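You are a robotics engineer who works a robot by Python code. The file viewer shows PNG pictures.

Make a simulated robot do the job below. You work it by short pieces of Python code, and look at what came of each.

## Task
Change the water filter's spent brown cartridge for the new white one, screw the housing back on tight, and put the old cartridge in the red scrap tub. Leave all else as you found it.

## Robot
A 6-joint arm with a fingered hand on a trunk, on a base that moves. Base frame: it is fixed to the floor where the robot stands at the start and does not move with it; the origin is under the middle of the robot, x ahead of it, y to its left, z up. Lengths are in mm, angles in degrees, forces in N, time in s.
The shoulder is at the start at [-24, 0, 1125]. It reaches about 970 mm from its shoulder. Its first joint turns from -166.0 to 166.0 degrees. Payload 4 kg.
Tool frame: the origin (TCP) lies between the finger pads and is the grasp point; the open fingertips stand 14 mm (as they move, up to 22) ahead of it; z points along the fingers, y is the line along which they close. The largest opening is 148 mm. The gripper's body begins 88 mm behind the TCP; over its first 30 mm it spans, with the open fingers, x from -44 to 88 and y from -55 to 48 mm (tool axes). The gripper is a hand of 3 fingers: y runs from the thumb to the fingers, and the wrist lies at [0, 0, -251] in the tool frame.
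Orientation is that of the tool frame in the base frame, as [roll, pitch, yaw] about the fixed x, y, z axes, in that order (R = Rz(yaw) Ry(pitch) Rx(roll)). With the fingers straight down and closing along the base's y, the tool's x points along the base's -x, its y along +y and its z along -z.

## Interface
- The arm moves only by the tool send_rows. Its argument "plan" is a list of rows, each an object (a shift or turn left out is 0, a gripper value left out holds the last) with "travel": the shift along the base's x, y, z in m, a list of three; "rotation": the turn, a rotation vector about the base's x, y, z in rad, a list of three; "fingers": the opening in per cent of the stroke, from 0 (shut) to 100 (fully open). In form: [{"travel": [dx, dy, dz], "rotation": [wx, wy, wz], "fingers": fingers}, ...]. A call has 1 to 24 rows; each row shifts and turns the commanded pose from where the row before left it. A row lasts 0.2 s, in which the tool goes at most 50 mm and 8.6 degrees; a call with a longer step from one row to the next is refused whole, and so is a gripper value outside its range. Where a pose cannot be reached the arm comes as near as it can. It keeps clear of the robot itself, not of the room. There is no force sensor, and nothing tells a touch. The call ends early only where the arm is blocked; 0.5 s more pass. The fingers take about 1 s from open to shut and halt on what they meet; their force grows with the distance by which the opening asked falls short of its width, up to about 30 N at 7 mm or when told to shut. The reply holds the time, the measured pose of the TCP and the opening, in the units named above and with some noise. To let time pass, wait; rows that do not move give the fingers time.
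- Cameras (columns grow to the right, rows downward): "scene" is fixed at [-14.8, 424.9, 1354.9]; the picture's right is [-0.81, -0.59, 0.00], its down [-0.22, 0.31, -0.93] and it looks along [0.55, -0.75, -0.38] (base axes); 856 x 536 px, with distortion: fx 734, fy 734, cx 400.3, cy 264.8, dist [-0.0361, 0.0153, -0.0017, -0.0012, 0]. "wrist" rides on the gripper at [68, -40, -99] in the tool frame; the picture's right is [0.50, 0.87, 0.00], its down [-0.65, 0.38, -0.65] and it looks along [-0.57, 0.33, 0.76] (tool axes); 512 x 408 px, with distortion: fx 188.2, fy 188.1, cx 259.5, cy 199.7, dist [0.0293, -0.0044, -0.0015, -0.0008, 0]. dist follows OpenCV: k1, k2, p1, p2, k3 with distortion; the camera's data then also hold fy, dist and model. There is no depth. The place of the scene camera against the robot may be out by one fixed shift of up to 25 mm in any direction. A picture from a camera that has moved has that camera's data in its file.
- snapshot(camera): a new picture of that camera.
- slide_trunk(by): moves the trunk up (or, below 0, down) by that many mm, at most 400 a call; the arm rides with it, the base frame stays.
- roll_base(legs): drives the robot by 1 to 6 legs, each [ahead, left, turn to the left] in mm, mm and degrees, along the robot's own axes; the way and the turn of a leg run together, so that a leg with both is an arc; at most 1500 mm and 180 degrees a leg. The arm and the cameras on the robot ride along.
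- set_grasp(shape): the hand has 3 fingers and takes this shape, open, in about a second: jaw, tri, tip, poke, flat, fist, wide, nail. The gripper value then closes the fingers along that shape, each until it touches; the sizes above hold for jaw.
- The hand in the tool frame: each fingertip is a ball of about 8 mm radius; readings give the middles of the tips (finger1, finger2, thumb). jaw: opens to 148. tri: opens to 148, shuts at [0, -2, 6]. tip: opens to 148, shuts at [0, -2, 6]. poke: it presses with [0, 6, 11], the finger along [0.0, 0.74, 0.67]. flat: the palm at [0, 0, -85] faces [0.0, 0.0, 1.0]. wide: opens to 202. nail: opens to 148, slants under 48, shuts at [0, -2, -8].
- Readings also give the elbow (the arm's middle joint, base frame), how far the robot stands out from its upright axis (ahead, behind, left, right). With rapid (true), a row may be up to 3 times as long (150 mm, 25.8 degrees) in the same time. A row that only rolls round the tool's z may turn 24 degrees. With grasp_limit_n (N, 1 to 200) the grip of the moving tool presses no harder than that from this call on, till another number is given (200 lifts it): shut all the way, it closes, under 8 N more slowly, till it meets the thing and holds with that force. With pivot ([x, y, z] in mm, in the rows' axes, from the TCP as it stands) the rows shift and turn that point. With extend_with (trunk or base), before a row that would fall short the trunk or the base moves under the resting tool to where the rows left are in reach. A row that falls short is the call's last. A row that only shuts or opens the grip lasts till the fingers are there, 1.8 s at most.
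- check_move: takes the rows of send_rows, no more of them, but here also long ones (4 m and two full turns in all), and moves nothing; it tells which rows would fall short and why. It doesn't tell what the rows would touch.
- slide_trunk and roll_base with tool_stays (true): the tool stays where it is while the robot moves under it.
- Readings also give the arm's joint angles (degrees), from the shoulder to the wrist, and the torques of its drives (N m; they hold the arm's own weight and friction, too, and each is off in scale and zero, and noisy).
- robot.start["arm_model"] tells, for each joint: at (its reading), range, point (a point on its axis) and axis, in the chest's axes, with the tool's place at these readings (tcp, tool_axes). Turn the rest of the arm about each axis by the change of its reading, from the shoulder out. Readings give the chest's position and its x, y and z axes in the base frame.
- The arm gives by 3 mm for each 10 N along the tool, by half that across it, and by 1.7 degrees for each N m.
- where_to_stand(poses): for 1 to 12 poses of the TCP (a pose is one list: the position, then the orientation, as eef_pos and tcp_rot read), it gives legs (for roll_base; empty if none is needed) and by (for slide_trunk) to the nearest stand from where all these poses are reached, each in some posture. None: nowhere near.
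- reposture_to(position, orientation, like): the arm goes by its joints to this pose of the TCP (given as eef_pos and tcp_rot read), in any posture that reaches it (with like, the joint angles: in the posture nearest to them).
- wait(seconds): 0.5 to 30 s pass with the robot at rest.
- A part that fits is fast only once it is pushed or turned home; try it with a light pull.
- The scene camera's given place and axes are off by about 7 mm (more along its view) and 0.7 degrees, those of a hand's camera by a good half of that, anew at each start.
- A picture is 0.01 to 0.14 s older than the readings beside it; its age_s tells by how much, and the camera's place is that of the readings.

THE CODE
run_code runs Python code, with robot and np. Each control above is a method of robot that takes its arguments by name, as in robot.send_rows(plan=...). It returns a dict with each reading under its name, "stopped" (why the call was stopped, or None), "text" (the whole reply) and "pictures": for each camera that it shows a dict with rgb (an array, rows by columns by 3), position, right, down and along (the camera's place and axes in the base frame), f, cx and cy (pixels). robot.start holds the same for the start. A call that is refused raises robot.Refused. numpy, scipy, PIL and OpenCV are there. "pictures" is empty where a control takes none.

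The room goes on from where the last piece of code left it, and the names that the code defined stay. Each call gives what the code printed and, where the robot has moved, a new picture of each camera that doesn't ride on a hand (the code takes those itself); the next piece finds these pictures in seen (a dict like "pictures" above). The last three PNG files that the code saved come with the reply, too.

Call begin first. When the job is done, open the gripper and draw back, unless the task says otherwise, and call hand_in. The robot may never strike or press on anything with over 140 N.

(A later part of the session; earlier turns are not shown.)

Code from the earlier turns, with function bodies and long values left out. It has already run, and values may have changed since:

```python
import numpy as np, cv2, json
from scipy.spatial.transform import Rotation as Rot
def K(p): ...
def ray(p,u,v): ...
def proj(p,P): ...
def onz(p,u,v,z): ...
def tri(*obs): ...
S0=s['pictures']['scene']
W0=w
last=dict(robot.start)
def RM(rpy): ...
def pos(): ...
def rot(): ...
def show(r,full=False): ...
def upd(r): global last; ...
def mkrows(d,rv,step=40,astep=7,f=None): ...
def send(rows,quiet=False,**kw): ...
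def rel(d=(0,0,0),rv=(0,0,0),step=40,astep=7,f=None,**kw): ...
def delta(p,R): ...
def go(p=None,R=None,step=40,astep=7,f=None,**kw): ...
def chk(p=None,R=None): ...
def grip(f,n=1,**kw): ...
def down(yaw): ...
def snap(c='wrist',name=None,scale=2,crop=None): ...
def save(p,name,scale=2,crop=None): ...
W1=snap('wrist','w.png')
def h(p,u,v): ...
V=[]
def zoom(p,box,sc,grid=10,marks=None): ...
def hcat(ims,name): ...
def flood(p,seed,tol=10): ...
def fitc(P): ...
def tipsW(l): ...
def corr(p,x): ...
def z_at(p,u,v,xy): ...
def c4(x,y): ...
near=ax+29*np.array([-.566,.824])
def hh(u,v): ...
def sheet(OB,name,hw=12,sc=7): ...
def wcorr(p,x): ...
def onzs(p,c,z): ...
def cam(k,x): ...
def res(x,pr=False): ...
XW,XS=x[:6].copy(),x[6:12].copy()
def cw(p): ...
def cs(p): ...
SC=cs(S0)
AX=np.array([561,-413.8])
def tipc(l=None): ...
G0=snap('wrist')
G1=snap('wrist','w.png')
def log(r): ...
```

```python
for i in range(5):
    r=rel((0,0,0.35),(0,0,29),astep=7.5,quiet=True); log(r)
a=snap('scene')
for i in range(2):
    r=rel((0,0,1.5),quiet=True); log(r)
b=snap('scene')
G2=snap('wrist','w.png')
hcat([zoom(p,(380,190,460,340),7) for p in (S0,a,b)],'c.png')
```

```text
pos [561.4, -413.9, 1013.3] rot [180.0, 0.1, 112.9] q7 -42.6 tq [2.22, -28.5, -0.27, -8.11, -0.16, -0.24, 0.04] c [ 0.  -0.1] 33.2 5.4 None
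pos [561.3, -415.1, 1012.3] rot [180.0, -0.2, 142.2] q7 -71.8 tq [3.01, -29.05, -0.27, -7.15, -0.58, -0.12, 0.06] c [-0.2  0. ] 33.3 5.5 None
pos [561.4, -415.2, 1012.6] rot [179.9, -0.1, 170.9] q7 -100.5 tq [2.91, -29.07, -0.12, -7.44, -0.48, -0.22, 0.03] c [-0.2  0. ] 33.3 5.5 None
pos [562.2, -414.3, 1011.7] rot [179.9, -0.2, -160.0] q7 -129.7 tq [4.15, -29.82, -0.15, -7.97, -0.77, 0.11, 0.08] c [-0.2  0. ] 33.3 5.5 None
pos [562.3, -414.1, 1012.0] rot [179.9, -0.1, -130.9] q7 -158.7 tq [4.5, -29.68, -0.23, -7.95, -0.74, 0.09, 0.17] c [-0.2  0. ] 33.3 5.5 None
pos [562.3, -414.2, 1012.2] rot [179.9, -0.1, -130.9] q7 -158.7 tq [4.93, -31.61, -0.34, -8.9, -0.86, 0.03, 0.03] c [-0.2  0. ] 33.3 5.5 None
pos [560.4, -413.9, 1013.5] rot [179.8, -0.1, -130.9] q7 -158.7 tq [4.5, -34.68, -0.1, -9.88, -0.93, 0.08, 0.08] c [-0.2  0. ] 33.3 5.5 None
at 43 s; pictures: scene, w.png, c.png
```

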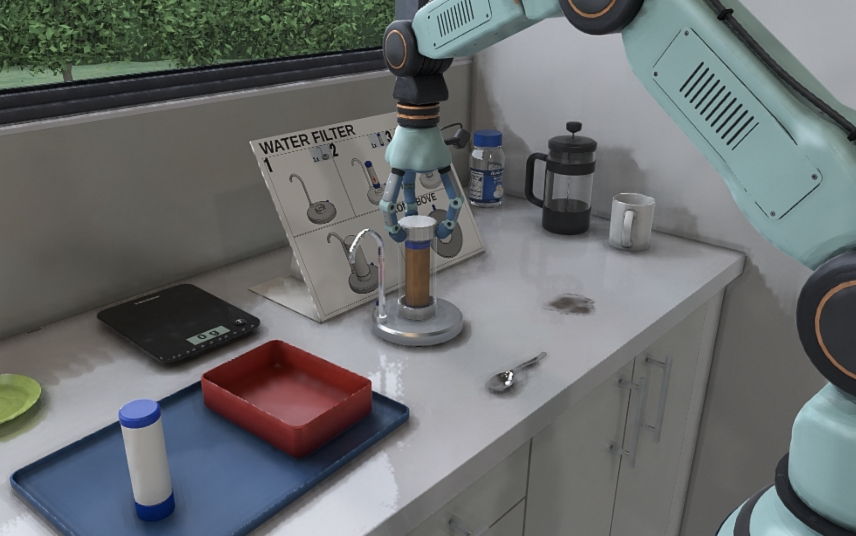

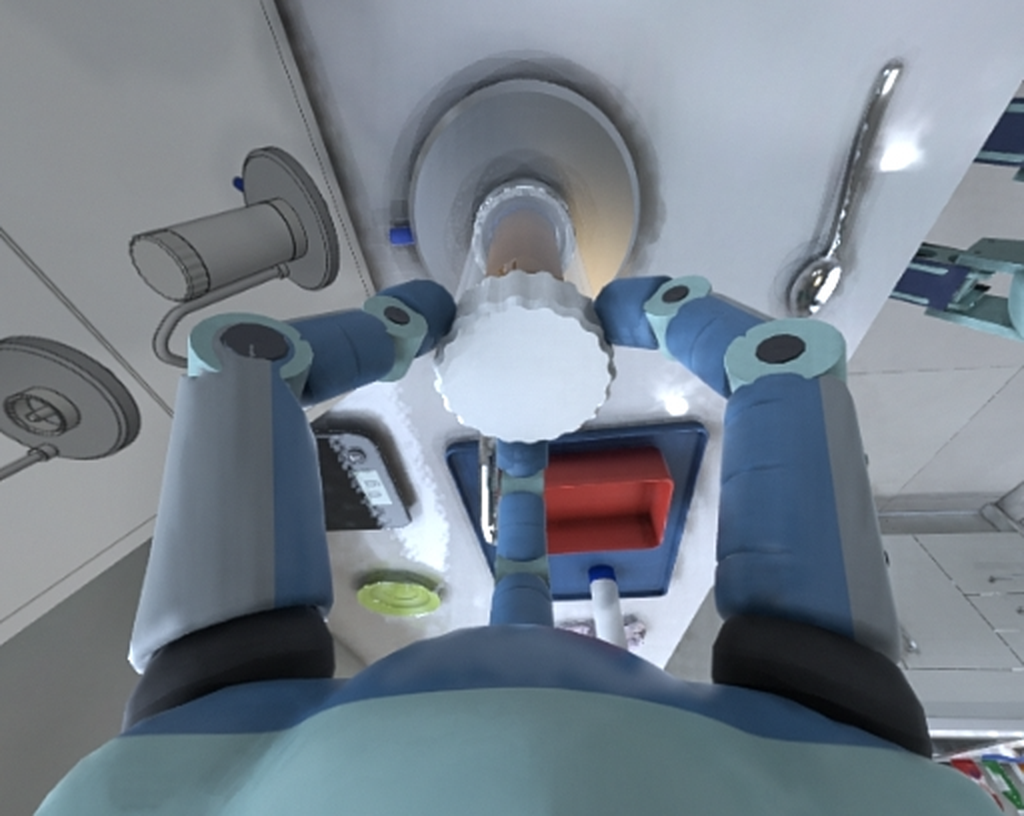

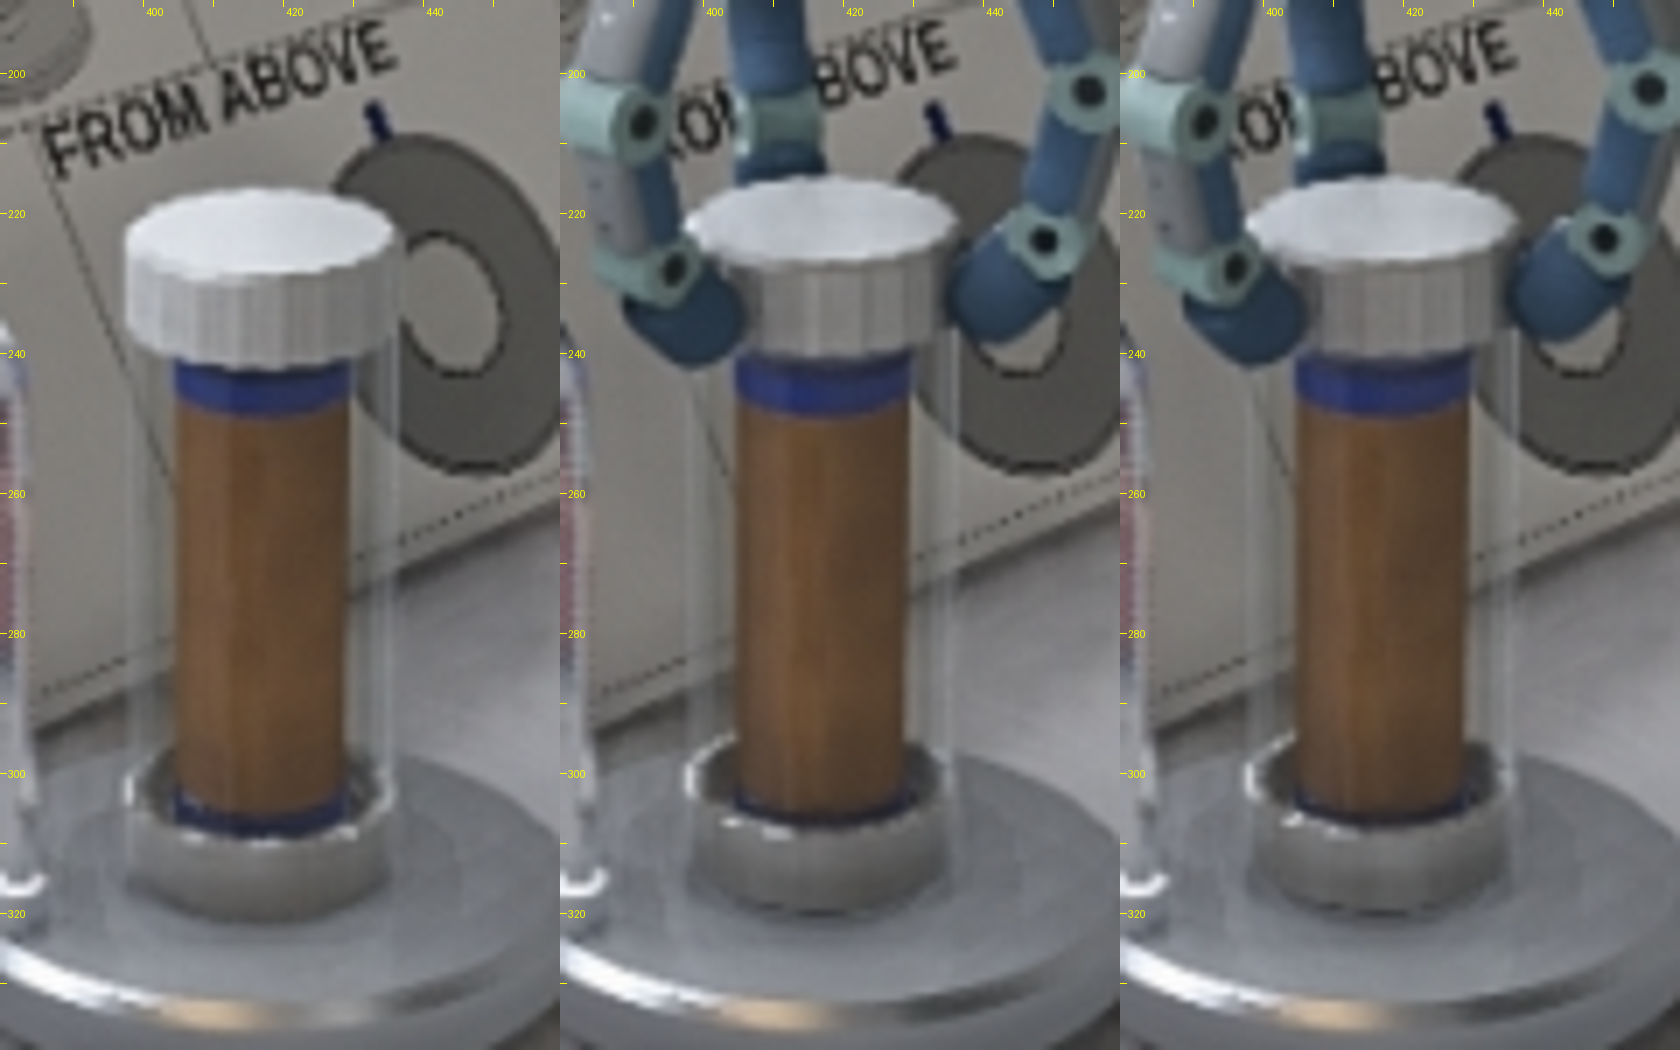

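```python
CMD=np.array([561.3,-414.5,1017.5]); CR=down(229)
def mv(d=(0,0,0),rv=(0,0,0),step=40,astep=7,quiet=True,**kw):
    global CMD,CR
    r=rel(d,rv,step,astep,quiet=quiet,**kw)
    CMD=CMD+np.array(d,float);CR=Rot.from_rotvec(np.radians(rv))*CR
    if r['stopped'] or 'out of reach' in r['text']: print('!!!',r['text']); raise RuntimeError('move fell short')
    return r
def to(p=None,dyaw=0,**kw):
    return mv(np.zeros(3) if p is None else np.array(p,float)-CMD,(0,0,dyaw),**kw)
def lg(): print('cmd',CMD.round(1),end=' '); log(last)
mv((0,0.5,-4));lg()
grip(48,quiet=True);lg()
mv((0,0,25),step=15);lg()
mv(rv=(0,0,-314),astep=20);lg()
mv((0,0,-25),step=12);lg()
grip(0,quiet=True,grasp_limit_n=6);lg()
grip(0,2,quiet=True,grasp_limit_n=200);lg()
G2=snap('wrist','w.png');snap('scene','c.png',4,(320,90,520,360));
```

```text
cmd [ 561.3 -414.  1013.5] pos [560.5, -413.7, 1013.2] rot [179.9, 0.0, -131.0] q7 -158.6 tq [1.85, -29.11, -0.28, -7.31, -0.25, -0.02, 0.13] c [-0.2  0. ] 33.3 5.5 None
cmd [ 561.3 -414.  1013.5] pos [560.6, -413.6, 1014.9] rot [-180.0, 0.0, -130.9] q7 -158.6 tq [1.63, -24.57, -0.27, -5.52, -0.12, -0.1, 0.09] c [ 0.3 -0.4] 44.0 6.3 None
cmd [ 561.3 -414.  1038.5] pos [560.1, -413.4, 1040.7] rot [-179.9, 0.0, -131.0] q7 -158.6 tq [1.5, -23.7, -0.23, -5.93, -0.13, 0.03, 0.15] c [ 0.3 -0.4] 44.0 6.3 None
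cmd [ 561.3 -414.  1038.5] pos [560.5, -414.3, 1040.0] rot [-179.8, 0.2, -84.9] q7 155.2 tq [1.78, -24.17, -0.35, -6.03, -0.05, 0.04, 0.12] c [ 0.4 -0.5] 43.9 6.3 None
cmd [ 561.3 -414.  1013.5] pos [560.3, -414.5, 1013.5] rot [-179.8, 0.2, -84.8] q7 154.9 tq [1.82, -24.27, -0.35, -5.93, -0.15, -0.02, 0.08] c [ 0.4 -0.5] 43.9 6.3 None
cmd [ 561.3 -414.  1013.5] pos [560.5, -414.5, 1013.2] rot [-179.8, 0.2, -84.8] q7 154.9 tq [1.75, -24.86, -0.25, -5.6, -0.14, 0.04, 0.12] c [-1.2 -0.4] 35.2 6.6 None
cmd [ 561.3 -414.  1013.5] pos [562.5, -415.0, 1012.4] rot [-179.7, 0.2, -84.8] q7 154.9 tq [2.3, -25.09, -0.41, -5.87, -0.32, 0.38, 0.12] c [-0.4  0.2] 33.7 5.0 None
at 52 s; pictures: scene, w.png, c.png
```

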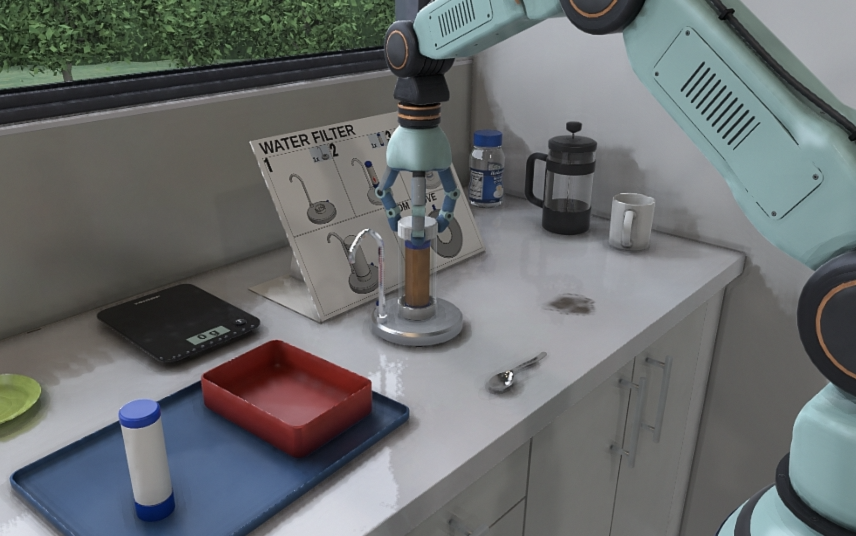

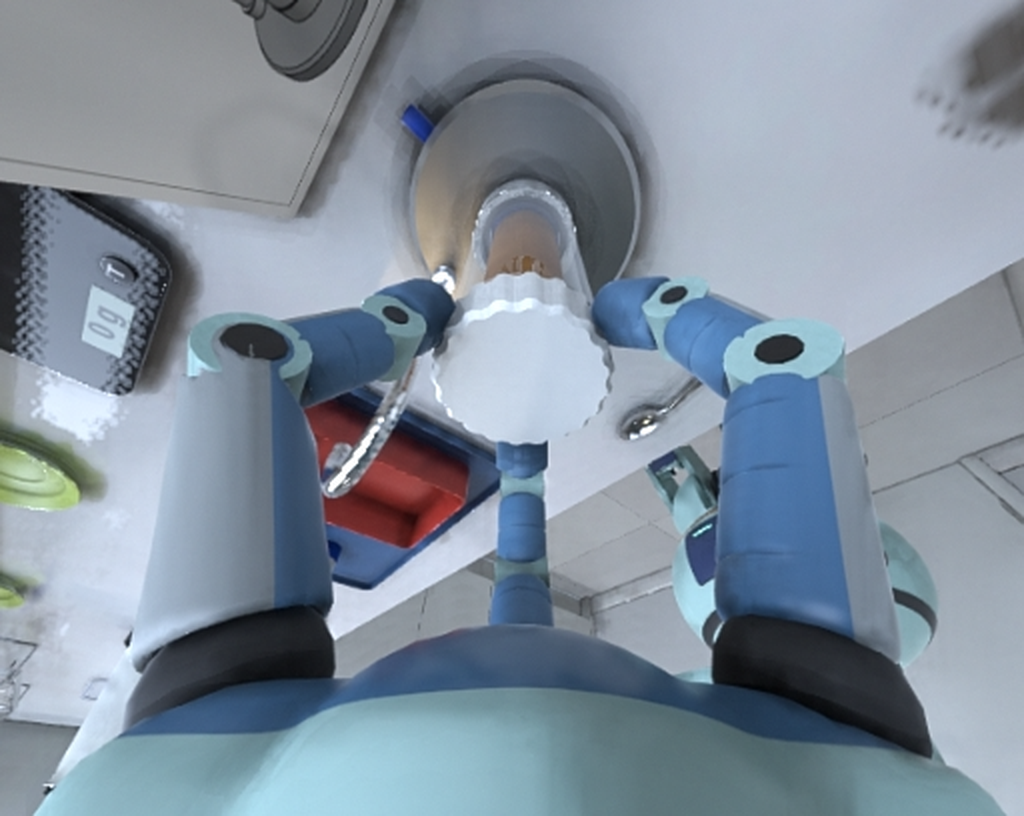

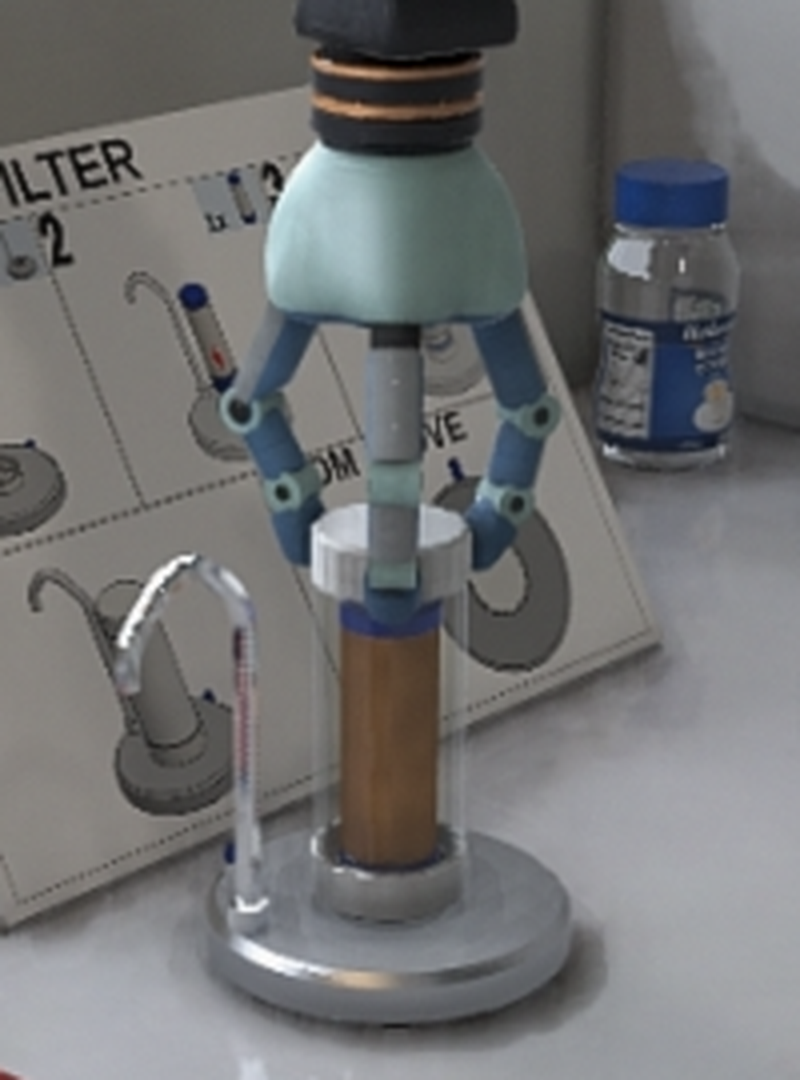

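```python
turned=314
mv((0,0,2.5));lg()
free=False
for i in range(15):
    mv((0,0,20.9/360*3),(0,0,20.9),astep=7.5); turned+=20.9; print(round(turned),end=' ');lg()
    if last['joint torques'][1]>-26.3:
        mv((0,0,1.5));lg()
        if last['joint torques'][1]>-26.5: free=True;break
print(free)
G2=snap('wrist','w.png');b=snap('scene')
hcat([zoom(p,(380,190,460,340),7) for p in (S0,b)],'c.png')
```

```text
cmd [ 561.3 -414.  1016. ] pos [562.5, -414.9, 1012.6] rot [-179.8, 0.3, -84.8] q7 155.0 tq [1.26, -29.19, -0.3, -7.15, 0.06, 0.43, 0.12] c [-0.7  0.1] 33.6 5.0 None
335 cmd [ 561.3 -414.  1016.2] pos [562.2, -413.3, 1012.7] rot [179.9, 0.2, -64.1] q7 134.4 tq [2.46, -30.93, -0.16, -7.94, -0.02, 0.4, 0.04] c [-0.7  0.1] 33.6 5.0 None
356 cmd [ 561.3 -414.  1016.3] pos [562.1, -413.0, 1012.9] rot [180.0, 0.2, -43.3] q7 113.6 tq [1.66, -31.58, -0.33, -7.88, 0.02, 0.81, 0.04] c [-0.5 -0.2] 33.3 5.7 None
377 cmd [ 561.3 -414.  1016.5] pos [562.3, -412.9, 1013.1] rot [-180.0, 0.3, -22.3] q7 92.6 tq [2.35, -31.45, -0.37, -7.96, -0.25, 0.54, 0.04] c [-0.5 -0.2] 33.3 5.7 None
398 cmd [ 561.3 -414.  1016.7] pos [560.4, -413.5, 1014.6] rot [-179.8, 0.0, -1.4] q7 71.5 tq [1.94, -31.42, -0.15, -8.32, -0.31, 0.52, 0.1] c [-0.3  0.2] 33.7 5.4 None
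418 cmd [ 561.3 -414.  1016.9] pos [560.4, -413.4, 1014.8] rot [-179.9, 0.3, 19.5] q7 51.1 tq [2.99, -32.51, 0.0, -8.23, -0.45, 0.33, 0.05] c [-0.3  0.2] 33.7 5.4 None
439 cmd [ 561.3 -414.  1017. ] pos [560.3, -413.4, 1015.0] rot [-179.8, 0.1, 40.6] q7 29.8 tq [4.09, -32.11, -0.4, -8.95, -0.71, 0.0, 0.09] c [-0.2  0.3] 33.8 5.5 None
460 cmd [ 561.3 -414.  1017.2] pos [561.2, -415.2, 1014.9] rot [-179.8, 0.3, 61.6] q7 9.1 tq [4.27, -32.57, -0.42, -8.82, -0.91, -0.09, 0.07] c [-0.9 -0.1] 33.4 5.3 None
481 cmd [ 561.3 -414.  1017.4] pos [561.0, -415.3, 1015.1] rot [-179.8, 0.2, 82.4] q7 -11.8 tq [4.41, -32.41, -0.23, -8.72, -0.95, -0.08, 0.06] c [-0.9 -0.1] 33.4 5.3 None
502 cmd [ 561.3 -414.  1017.6] pos [561.0, -415.3, 1015.4] rot [-179.6, 0.0, 103.3] q7 -32.6 tq [2.73, -34.04, -0.29, -9.81, -0.45, -0.48, 0.09] c [-0.9 -0.1] 33.4 5.3 None
523 cmd [ 561.3 -414.  1017.7] pos [560.8, -413.8, 1015.7] rot [-179.9, -0.1, 124.2] q7 -53.6 tq [2.33, -33.79, -0.57, -10.54, -0.41, -0.38, 0.06] c [0.  0.3] 33.8 5.7 None
544 cmd [ 561.3 -414.  1017.9] pos [561.0, -414.0, 1015.8] rot [-179.9, -0.2, 145.3] q7 -74.7 tq [2.58, -33.07, -0.25, -9.91, -0.26, -0.56, 0.1] c [0.  0.3] 33.8 5.7 None
565 cmd [ 561.3 -414.  1018.1] pos [560.6, -414.9, 1016.1] rot [-179.9, -0.2, 165.9] q7 -95.3 tq [0.58, -34.42, 0.02, -9.63, 0.51, -0.25, 0.04] c [-0.9 -0.3] 33.2 5.5 None
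586 cmd [ 561.3 -414.  1018.3] pos [561.0, -415.2, 1016.4] rot [-179.9, -0.1, -173.3] q7 -116.3 tq [0.42, -34.45, -0.09, -9.68, 0.57, -0.14, 0.09] c [-0.9 -0.3] 33.2 5.5 None
607 cmd [ 561.3 -414.  1018.4] pos [562.0, -414.4, 1018.1] rot [-179.9, -0.1, -152.2] q7 -137.3 tq [0.39, -33.86, -0.18, -9.73, 0.47, 0.01, 0.04] c [-0.9 -0.3] 33.2 5.5 None
627 cmd [ 561.3 -414.  1018.6] pos [562.2, -414.2, 1018.3] rot [-179.8, -0.1, -131.2] q7 -158.1 tq [-0.89, -33.05, -0.23, -8.48, 0.51, 0.24, 0.03] c [-0.9 -0.3] 33.2 5.5 None
False
at 67 s; pictures: scene, w.png, c.png
```

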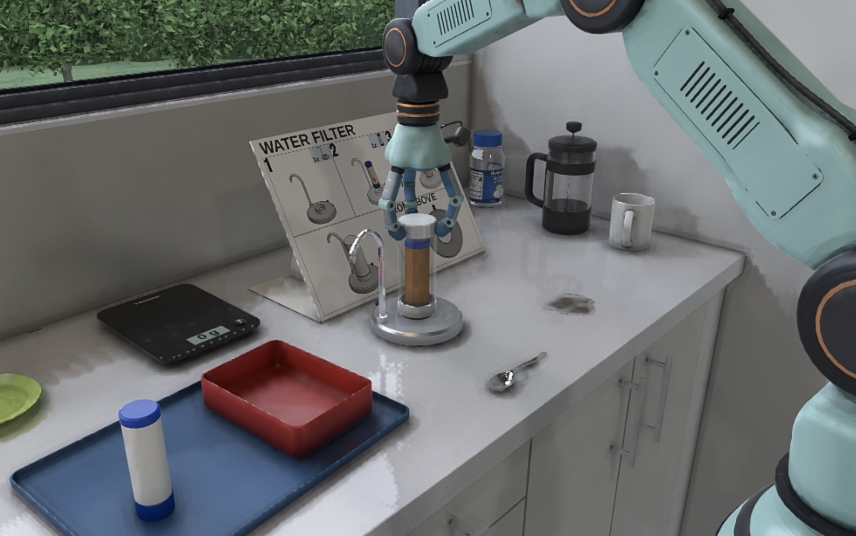

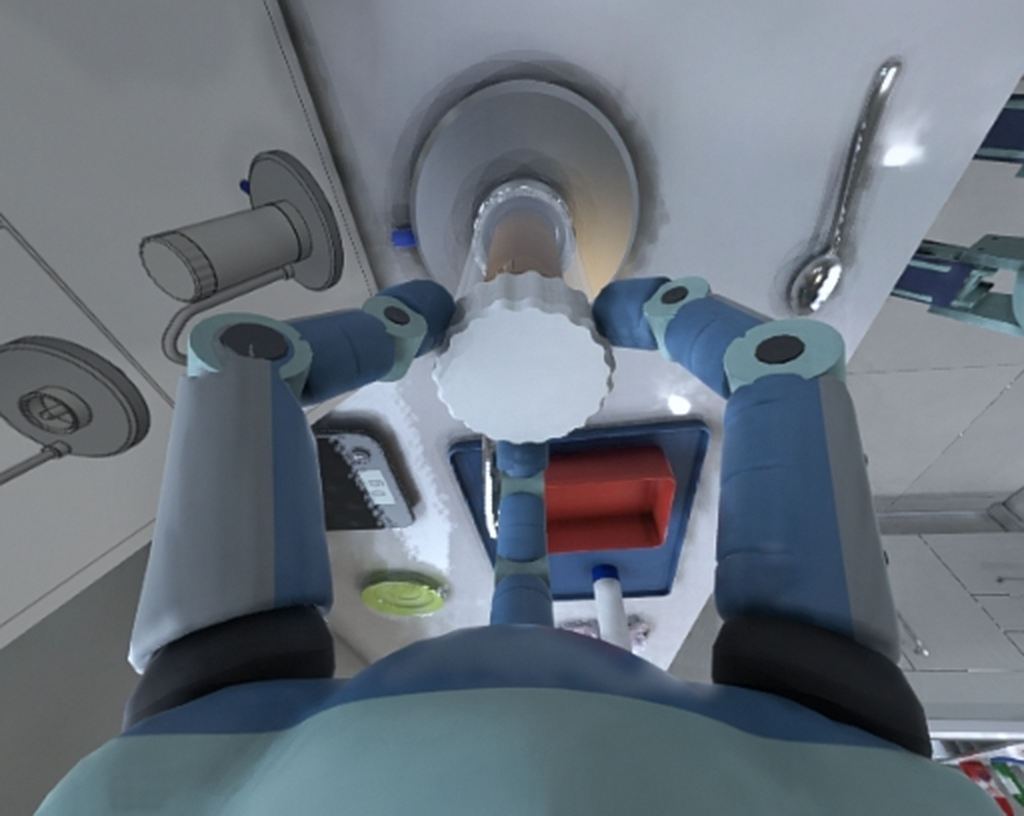

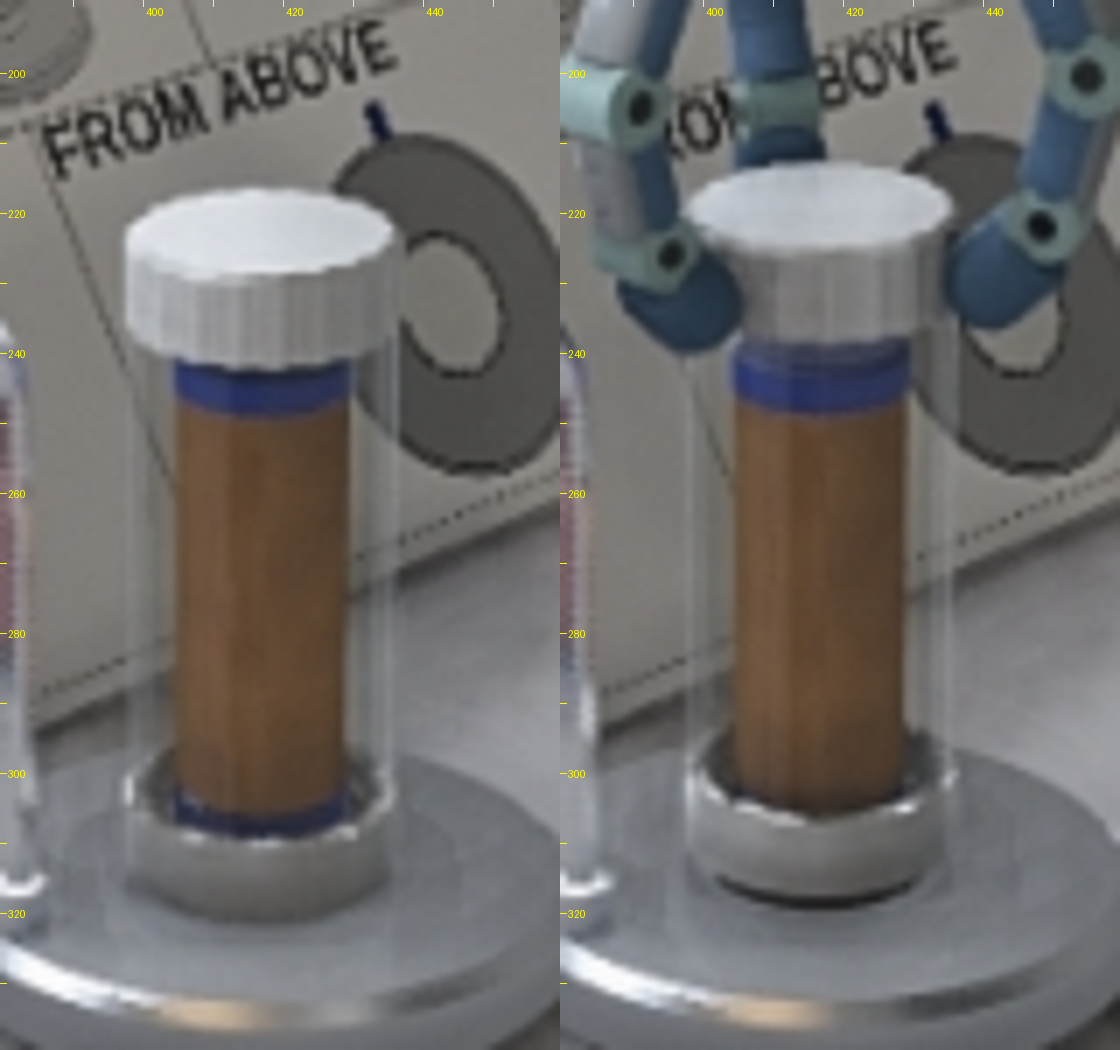

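```python
def shift(a,b,box):
    f=lambda p:cv2.cvtColor(p['rgb'][box[1]:box[3],box[0]:box[2]],cv2.COLOR_RGB2GRAY).astype(np.float32)
    wm=np.eye(2,3,dtype=np.float32)
    try: cv2.findTransformECC(f(a),f(b),wm,cv2.MOTION_TRANSLATION,(3,100,1e-5),None,3)
    except Exception as e: return None
    return wm[:,2].round(2)
def basechk(b): print('spout',shift(S0,b,(345,232,392,325)),'base',shift(S0,b,(366,322,470,350)),'card',shift(S0,b,(255,130,345,230)))
basechk(b)
mv((0,0,-3));lg()
b=snap('scene');basechk(b)
grip(48,quiet=True);lg()
mv((0,0,25),step=15)
mv(rv=(0,0,-313.5),astep=20);lg()
b=snap('scene');basechk(b)
to([561.3,-414,1016.5],step=12);lg()
grip(0,quiet=True,grasp_limit_n=6);lg()
grip(0,2,quiet=True,grasp_limit_n=200);lg()
hcat([zoom(p,(340,190,480,360),5) for p in (S0,b)],'c.png')
```

```text
spout [0.21 0.27] base [ 0.06 -0.23] card [-0.02  0.02]
cmd [ 561.3 -414.  1015.6] pos [561.5, -415.6, 1017.1] rot [-179.7, -0.1, -131.2] q7 -158.2 tq [-0.05, -28.26, -0.38, -6.79, 0.61, 0.21, 0.0] c [-0.9 -0.3] 33.2 5.5 None
spout [0.31 0.13] base [ 0.08 -0.27] card [-0.02  0.02]
cmd [ 561.3 -414.  1015.6] pos [560.8, -414.7, 1017.9] rot [-179.8, -0.2, -131.2] q7 -158.1 tq [1.68, -23.85, -0.13, -5.62, -0.17, -0.02, 0.16] c [-0.4 -0.3] 43.9 5.8 None
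cmd [ 561.3 -414.  1040.6] pos [560.2, -413.8, 1043.7] rot [-179.8, 0.1, -84.9] q7 155.2 tq [1.3, -24.44, -0.42, -6.04, -0.24, 0.05, 0.06] c [-0.4 -0.3] 43.9 5.8 None
spout [0.41 0.01] base [ 0.1  -0.25] card [-0.02  0.02]
cmd [ 561.3 -414.  1016.5] pos [560.2, -414.3, 1019.7] rot [-179.8, 0.2, -84.5] q7 154.8 tq [1.69, -23.95, -0.5, -5.89, -0.12, -0.07, 0.09] c [-0.4 -0.3] 43.9 5.8 None
cmd [ 561.3 -414.  1016.5] pos [560.2, -414.3, 1019.9] rot [-179.7, 0.2, -84.5] q7 154.8 tq [1.76, -24.43, -0.34, -5.71, -0.06, -0.04, 0.11] c [ 1.5 -1.9] 36.6 6.1 None
cmd [ 561.3 -414.  1016.5] pos [560.2, -414.4, 1018.1] rot [-179.8, 0.2, -84.5] q7 154.9 tq [1.8, -25.1, -0.17, -5.91, -0.05, 0.35, 0.1] c [ 1.3 -1.4] 33.2 5.2 None
at 76 s; pictures: scene, c.png
```

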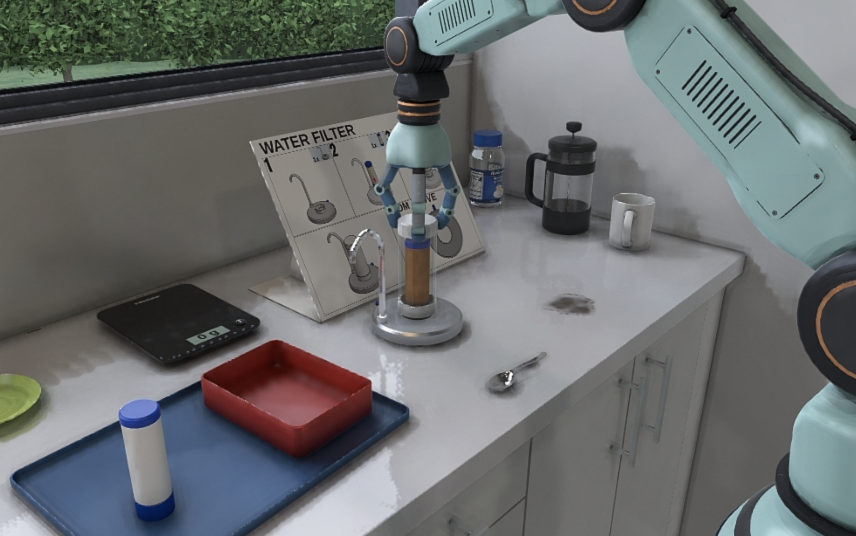

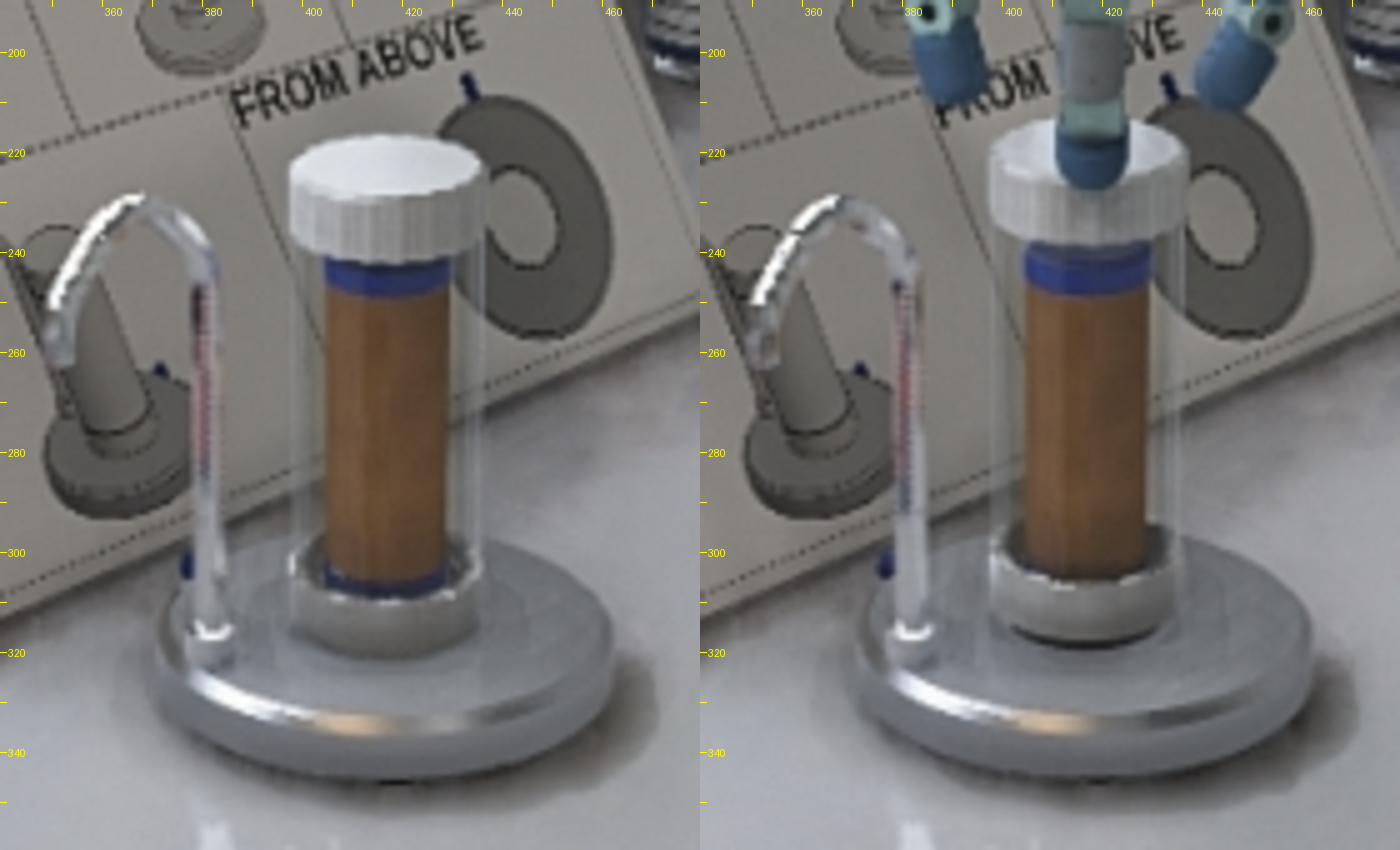

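```python
def mkrows(d,rv,step=40,astep=7,f=None):
    d=np.array(d,float);rv=np.array(rv,float)
    n=int(max(1,np.ceil(np.linalg.norm(d)/step),np.ceil(np.degrees(np.linalg.norm(rv))/astep)))
    T=np.round(np.outer(np.arange(n+1)/n,d)/1000,4);Rv=np.round(np.outer(np.arange(n+1)/n,rv),4)
    rows=[{'travel':np.round(T[i+1]-T[i],4).tolist(),'rotation':np.round(Rv[i+1]-Rv[i],4).tolist()} for i in range(n)]
    if f is not None:
        for r in rows:r['fingers']=f
    return rows
CMD=np.array([560.6,-414.3,1019.0])
grip(48,quiet=True)
mv((0.8,-0.5,-1.5));lg()
grip(0,quiet=True,grasp_limit_n=6);lg()
grip(0,2,quiet=True,grasp_limit_n=200);lg()
mv((0,0,1.5));lg()
free=False
for i in range(15):
    mv((0,0,0.2),(0,0,20.9),astep=7.5); turned+=20.9; print(round(turned),end=' ');lg()
    if last['joint torques'][1]>-26.3:
        mv((0,0,1.5));lg()
        if last['joint torques'][1]>-26.8: free=True;break
    if last['joint torques'][1]<-30.5: mv((0,0,-0.6))
print(free)
G2=snap('wrist','w.png');b=snap('scene');basechk(b)
hcat([zoom(p,(380,190,460,340),7) for p in (S0,b)],'c.png')
```

```text
cmd [ 561.4 -414.8 1017.5] pos [561.8, -415.0, 1018.6] rot [-179.8, 0.2, -84.5] q7 154.7 tq [1.99, -24.36, -0.35, -5.89, -0.08, -0.09, 0.1] c [0.4 0.1] 42.7 6.0 None
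cmd [ 561.4 -414.8 1017.5] pos [562.1, -415.1, 1018.5] rot [-179.7, 0.2, -84.5] q7 154.7 tq [1.78, -24.18, -0.26, -5.6, 0.01, 0.04, 0.07] c [-0.3  0.2] 35.3 6.2 None
cmd [ 561.4 -414.8 1017.5] pos [561.3, -414.3, 1017.3] rot [-179.7, 0.2, -84.5] q7 154.8 tq [0.3, -26.56, -0.1, -5.4, 0.11, 0.34, 0.14] c [-0.1  0.8] 33.6 5.0 None
cmd [ 561.4 -414.8 1019. ] pos [561.3, -414.3, 1017.5] rot [-179.8, 0.2, -84.6] q7 154.8 tq [0.67, -29.07, -0.28, -6.74, 0.33, 0.49, 0.09] c [-0.1  0.8] 33.6 5.0 None
648 cmd [ 561.4 -414.8 1019.2] pos [561.4, -414.4, 1017.7] rot [-179.8, 0.0, -64.1] q7 134.3 tq [0.53, -28.55, -0.26, -7.11, 0.35, 0.52, 0.1] c [-0.1  0.8] 33.6 5.0 None
669 cmd [ 561.4 -414.8 1019.4] pos [561.8, -415.5, 1017.0] rot [-180.0, 0.2, -42.9] q7 113.2 tq [0.47, -28.34, -0.11, -6.97, 0.33, 0.58, 0.09] c [-0.1  0.8] 33.6 5.0 None
690 cmd [ 561.4 -414.8 1019.6] pos [561.9, -415.4, 1017.2] rot [-179.9, 0.4, -22.0] q7 92.4 tq [0.65, -28.76, -0.09, -7.63, 0.32, 0.54, 0.09] c [-0.1  0.8] 33.6 5.0 None
711 cmd [ 561.4 -414.8 1019.8] pos [562.0, -415.5, 1017.4] rot [-179.6, 0.0, -1.1] q7 71.2 tq [0.06, -29.03, -0.43, -6.54, 0.5, 0.58, 0.09] c [-0.5  0.6] 33.4 5.4 None
732 cmd [ 561.4 -414.8 1020. ] pos [562.0, -415.5, 1017.5] rot [-179.9, 0.1, 19.8] q7 50.7 tq [2.71, -29.23, -0.41, -6.2, -0.08, 0.68, 0.12] c [-0.5  0.6] 33.4 5.4 None
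753 cmd [ 561.4 -414.8 1020.2] pos [562.3, -415.7, 1018.1] rot [-179.7, 0.2, 40.8] q7 29.6 tq [2.4, -29.88, -0.15, -7.29, -0.12, 0.87, 0.03] c [-0.4  0.5] 33.3 5.0 None
774 cmd [ 561.4 -414.8 1020.4] pos [562.3, -415.6, 1018.3] rot [-179.7, 0.1, 61.7] q7 8.8 tq [2.15, -30.63, -0.19, -6.93, -0.2, 0.72, 0.06] c [-0.4  0.5] 33.3 5.0 None
795 cmd [ 561.4 -414.8 1020. ] pos [562.4, -415.5, 1018.4] rot [-179.7, -0.1, 82.5] q7 -12.1 tq [2.0, -29.12, -0.38, -6.49, -0.26, 0.84, 0.09] c [-0.6  0. ] 32.8 4.8 None
816 cmd [ 561.4 -414.8 1020.2] pos [562.3, -415.4, 1018.6] rot [-179.7, 0.0, 103.5] q7 -32.9 tq [1.88, -29.03, -0.34, -6.28, -0.19, 0.84, 0.05] c [-0.6  0. ] 32.8 4.8 None
836 cmd [ 561.4 -414.8 1020.4] pos [561.9, -415.0, 1018.8] rot [-179.7, -0.1, 124.5] q7 -53.8 tq [1.92, -29.94, -0.27, -7.97, -0.22, 0.06, 0.1] c [-0.6 -0.7] 33.2 5.0 None
857 cmd [ 561.4 -414.8 1020.6] pos [561.5, -415.0, 1019.0] rot [-179.8, -0.1, 145.3] q7 -74.7 tq [2.75, -30.04, -0.13, -7.33, -0.66, 0.6, 0.13] c [-0.6 -0.1] 32.9 5.0 None
878 cmd [ 561.4 -414.8 1020.8] pos [561.4, -415.0, 1019.2] rot [-179.7, -0.1, 166.4] q7 -95.7 tq [3.25, -30.58, -0.21, -7.6, -0.78, 0.17, 0.04] c [-0.6 -0.1] 32.9 5.0 None
899 cmd [ 561.4 -414.8 1020.4] pos [560.3, -414.5, 1019.4] rot [-179.8, -0.2, -172.9] q7 -116.4 tq [0.2, -29.95, -0.33, -7.97, 0.19, 0.2, 0.1] c [-0.9 -0.9] 33.0 4.7 None
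920 cmd [ 561.4 -414.8 1020.6] pos [560.5, -414.6, 1022.2] rot [-179.6, -0.1, -151.6] q7 -137.6 tq [2.17, -25.03, -0.31, -6.32, -0.12, 0.02, 0.16] c [-0.4 -0.6] 33.3 4.6 None
cmd [ 561.4 -414.8 1022.1] pos [562.3, -414.8, 1023.6] rot [-179.7, -0.1, -151.8] q7 -137.5 tq [2.22, -25.19, -0.05, -5.98, -0.17, 0.01, 0.16] c [-0.4 -0.6] 33.3 4.6 None
True
spout [0.42 0.05] base [ 0.08 -0.26] card [-0.02  0.02]
at 95 s; pictures: scene, w.png, c.png
```

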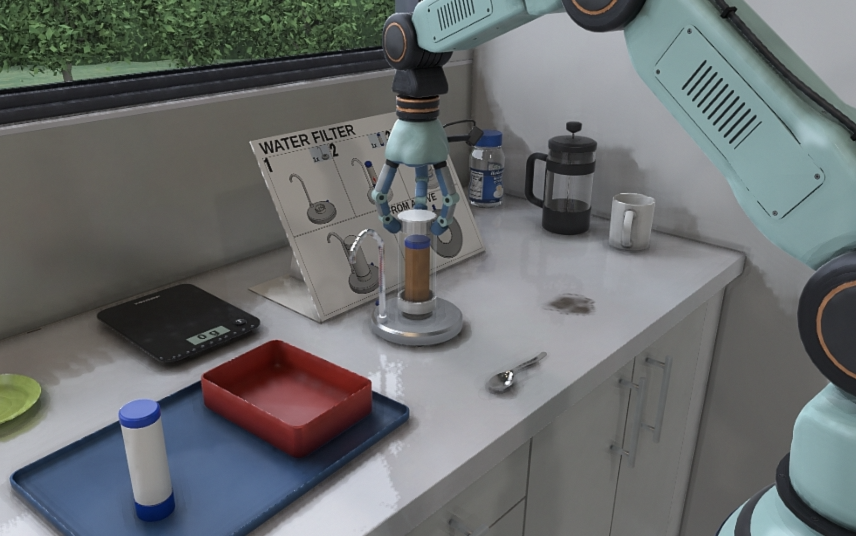

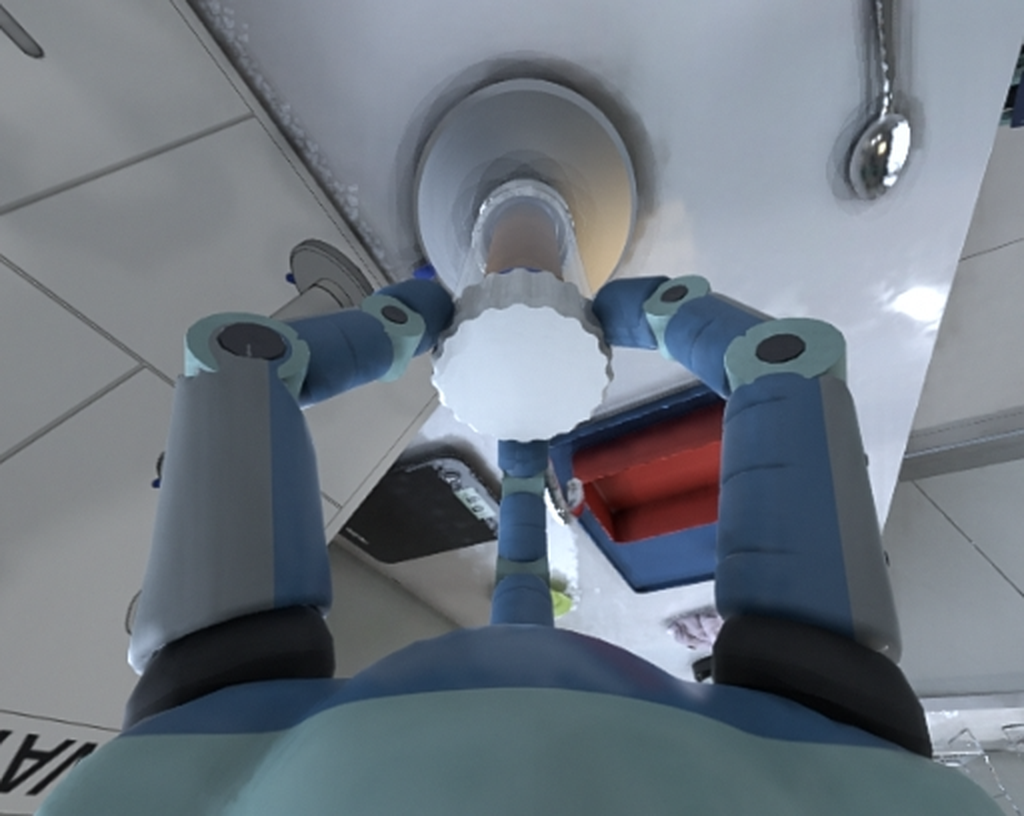

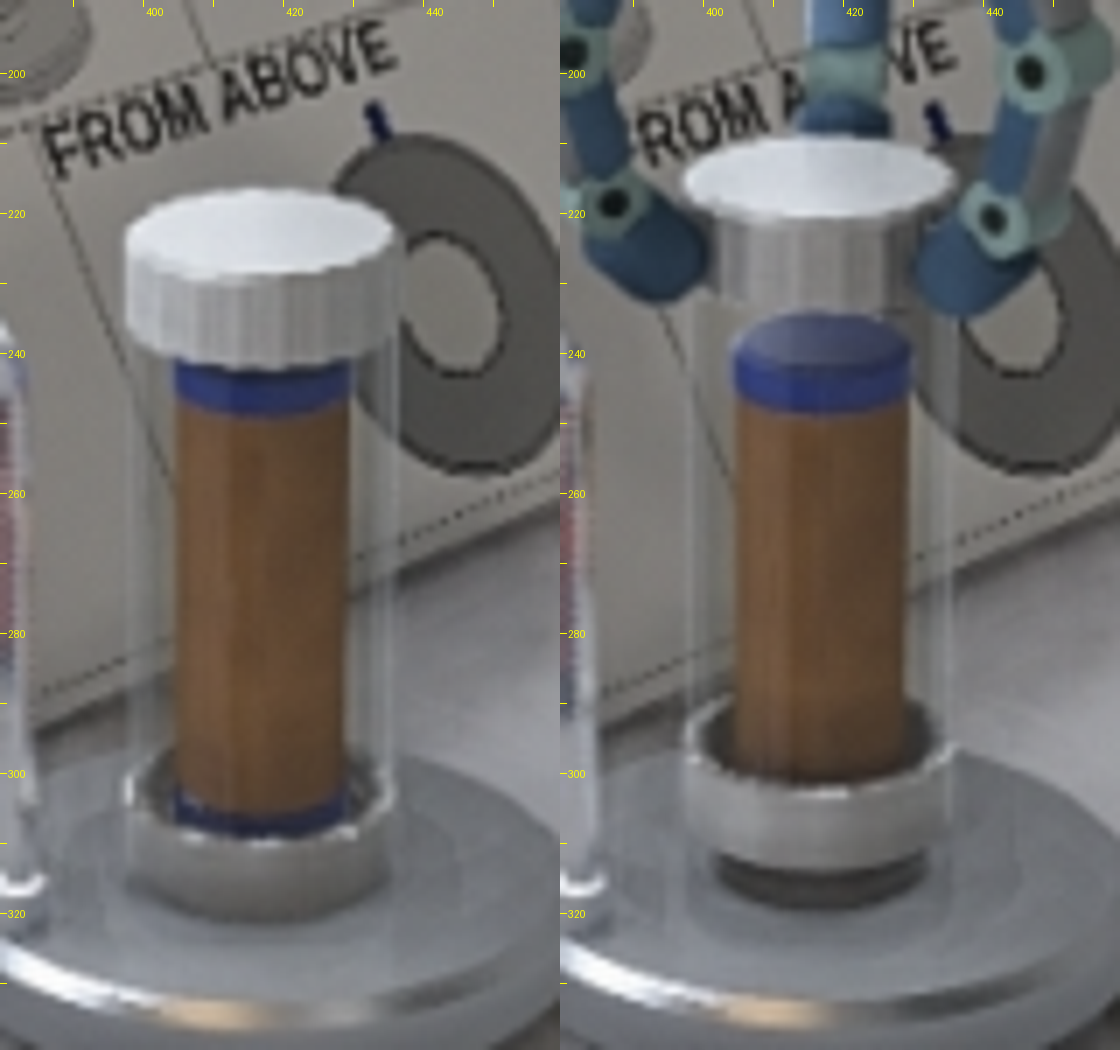

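```python
REL=CMD.copy()
mv((0,0,12),step=4);lg()
a=snap('scene')
mv((0,0,50),step=10);lg()
b=snap('scene')
mv((0,0,66),step=10);lg()
c=snap('scene');basechk(c)
hcat([zoom(p,(370,90,470,340),5) for p in (a,b,c)],'c.png')
H_up=snap('wrist','w.png')
```

```text
cmd [ 561.4 -414.8 1034.1] pos [561.2, -413.5, 1034.9] rot [-179.7, -0.1, -151.9] q7 -137.4 tq [1.55, -25.35, -0.12, -6.22, -0.15, -0.04, 0.09] c [-0.4 -0.6] 33.3 4.6 None
cmd [ 561.4 -414.8 1084.1] pos [560.8, -413.7, 1084.1] rot [179.9, -0.1, -151.9] q7 -137.5 tq [1.94, -25.09, -0.09, -6.55, -0.01, 0.01, 0.08] c [-0.9 -0.9] 33.1 4.6 None
cmd [ 561.4 -414.8 1150.1] pos [561.4, -415.2, 1150.9] rot [179.9, -0.1, -151.9] q7 -137.5 tq [2.02, -24.08, -0.08, -6.41, -0.09, 0.03, 0.12] c [-0.9 -0.9] 33.1 4.6 None
spout [0.43 0.03] base [ 0.11 -0.24] card [-0.01  0.02]
at 99 s; pictures: scene, c.png, w.png
```

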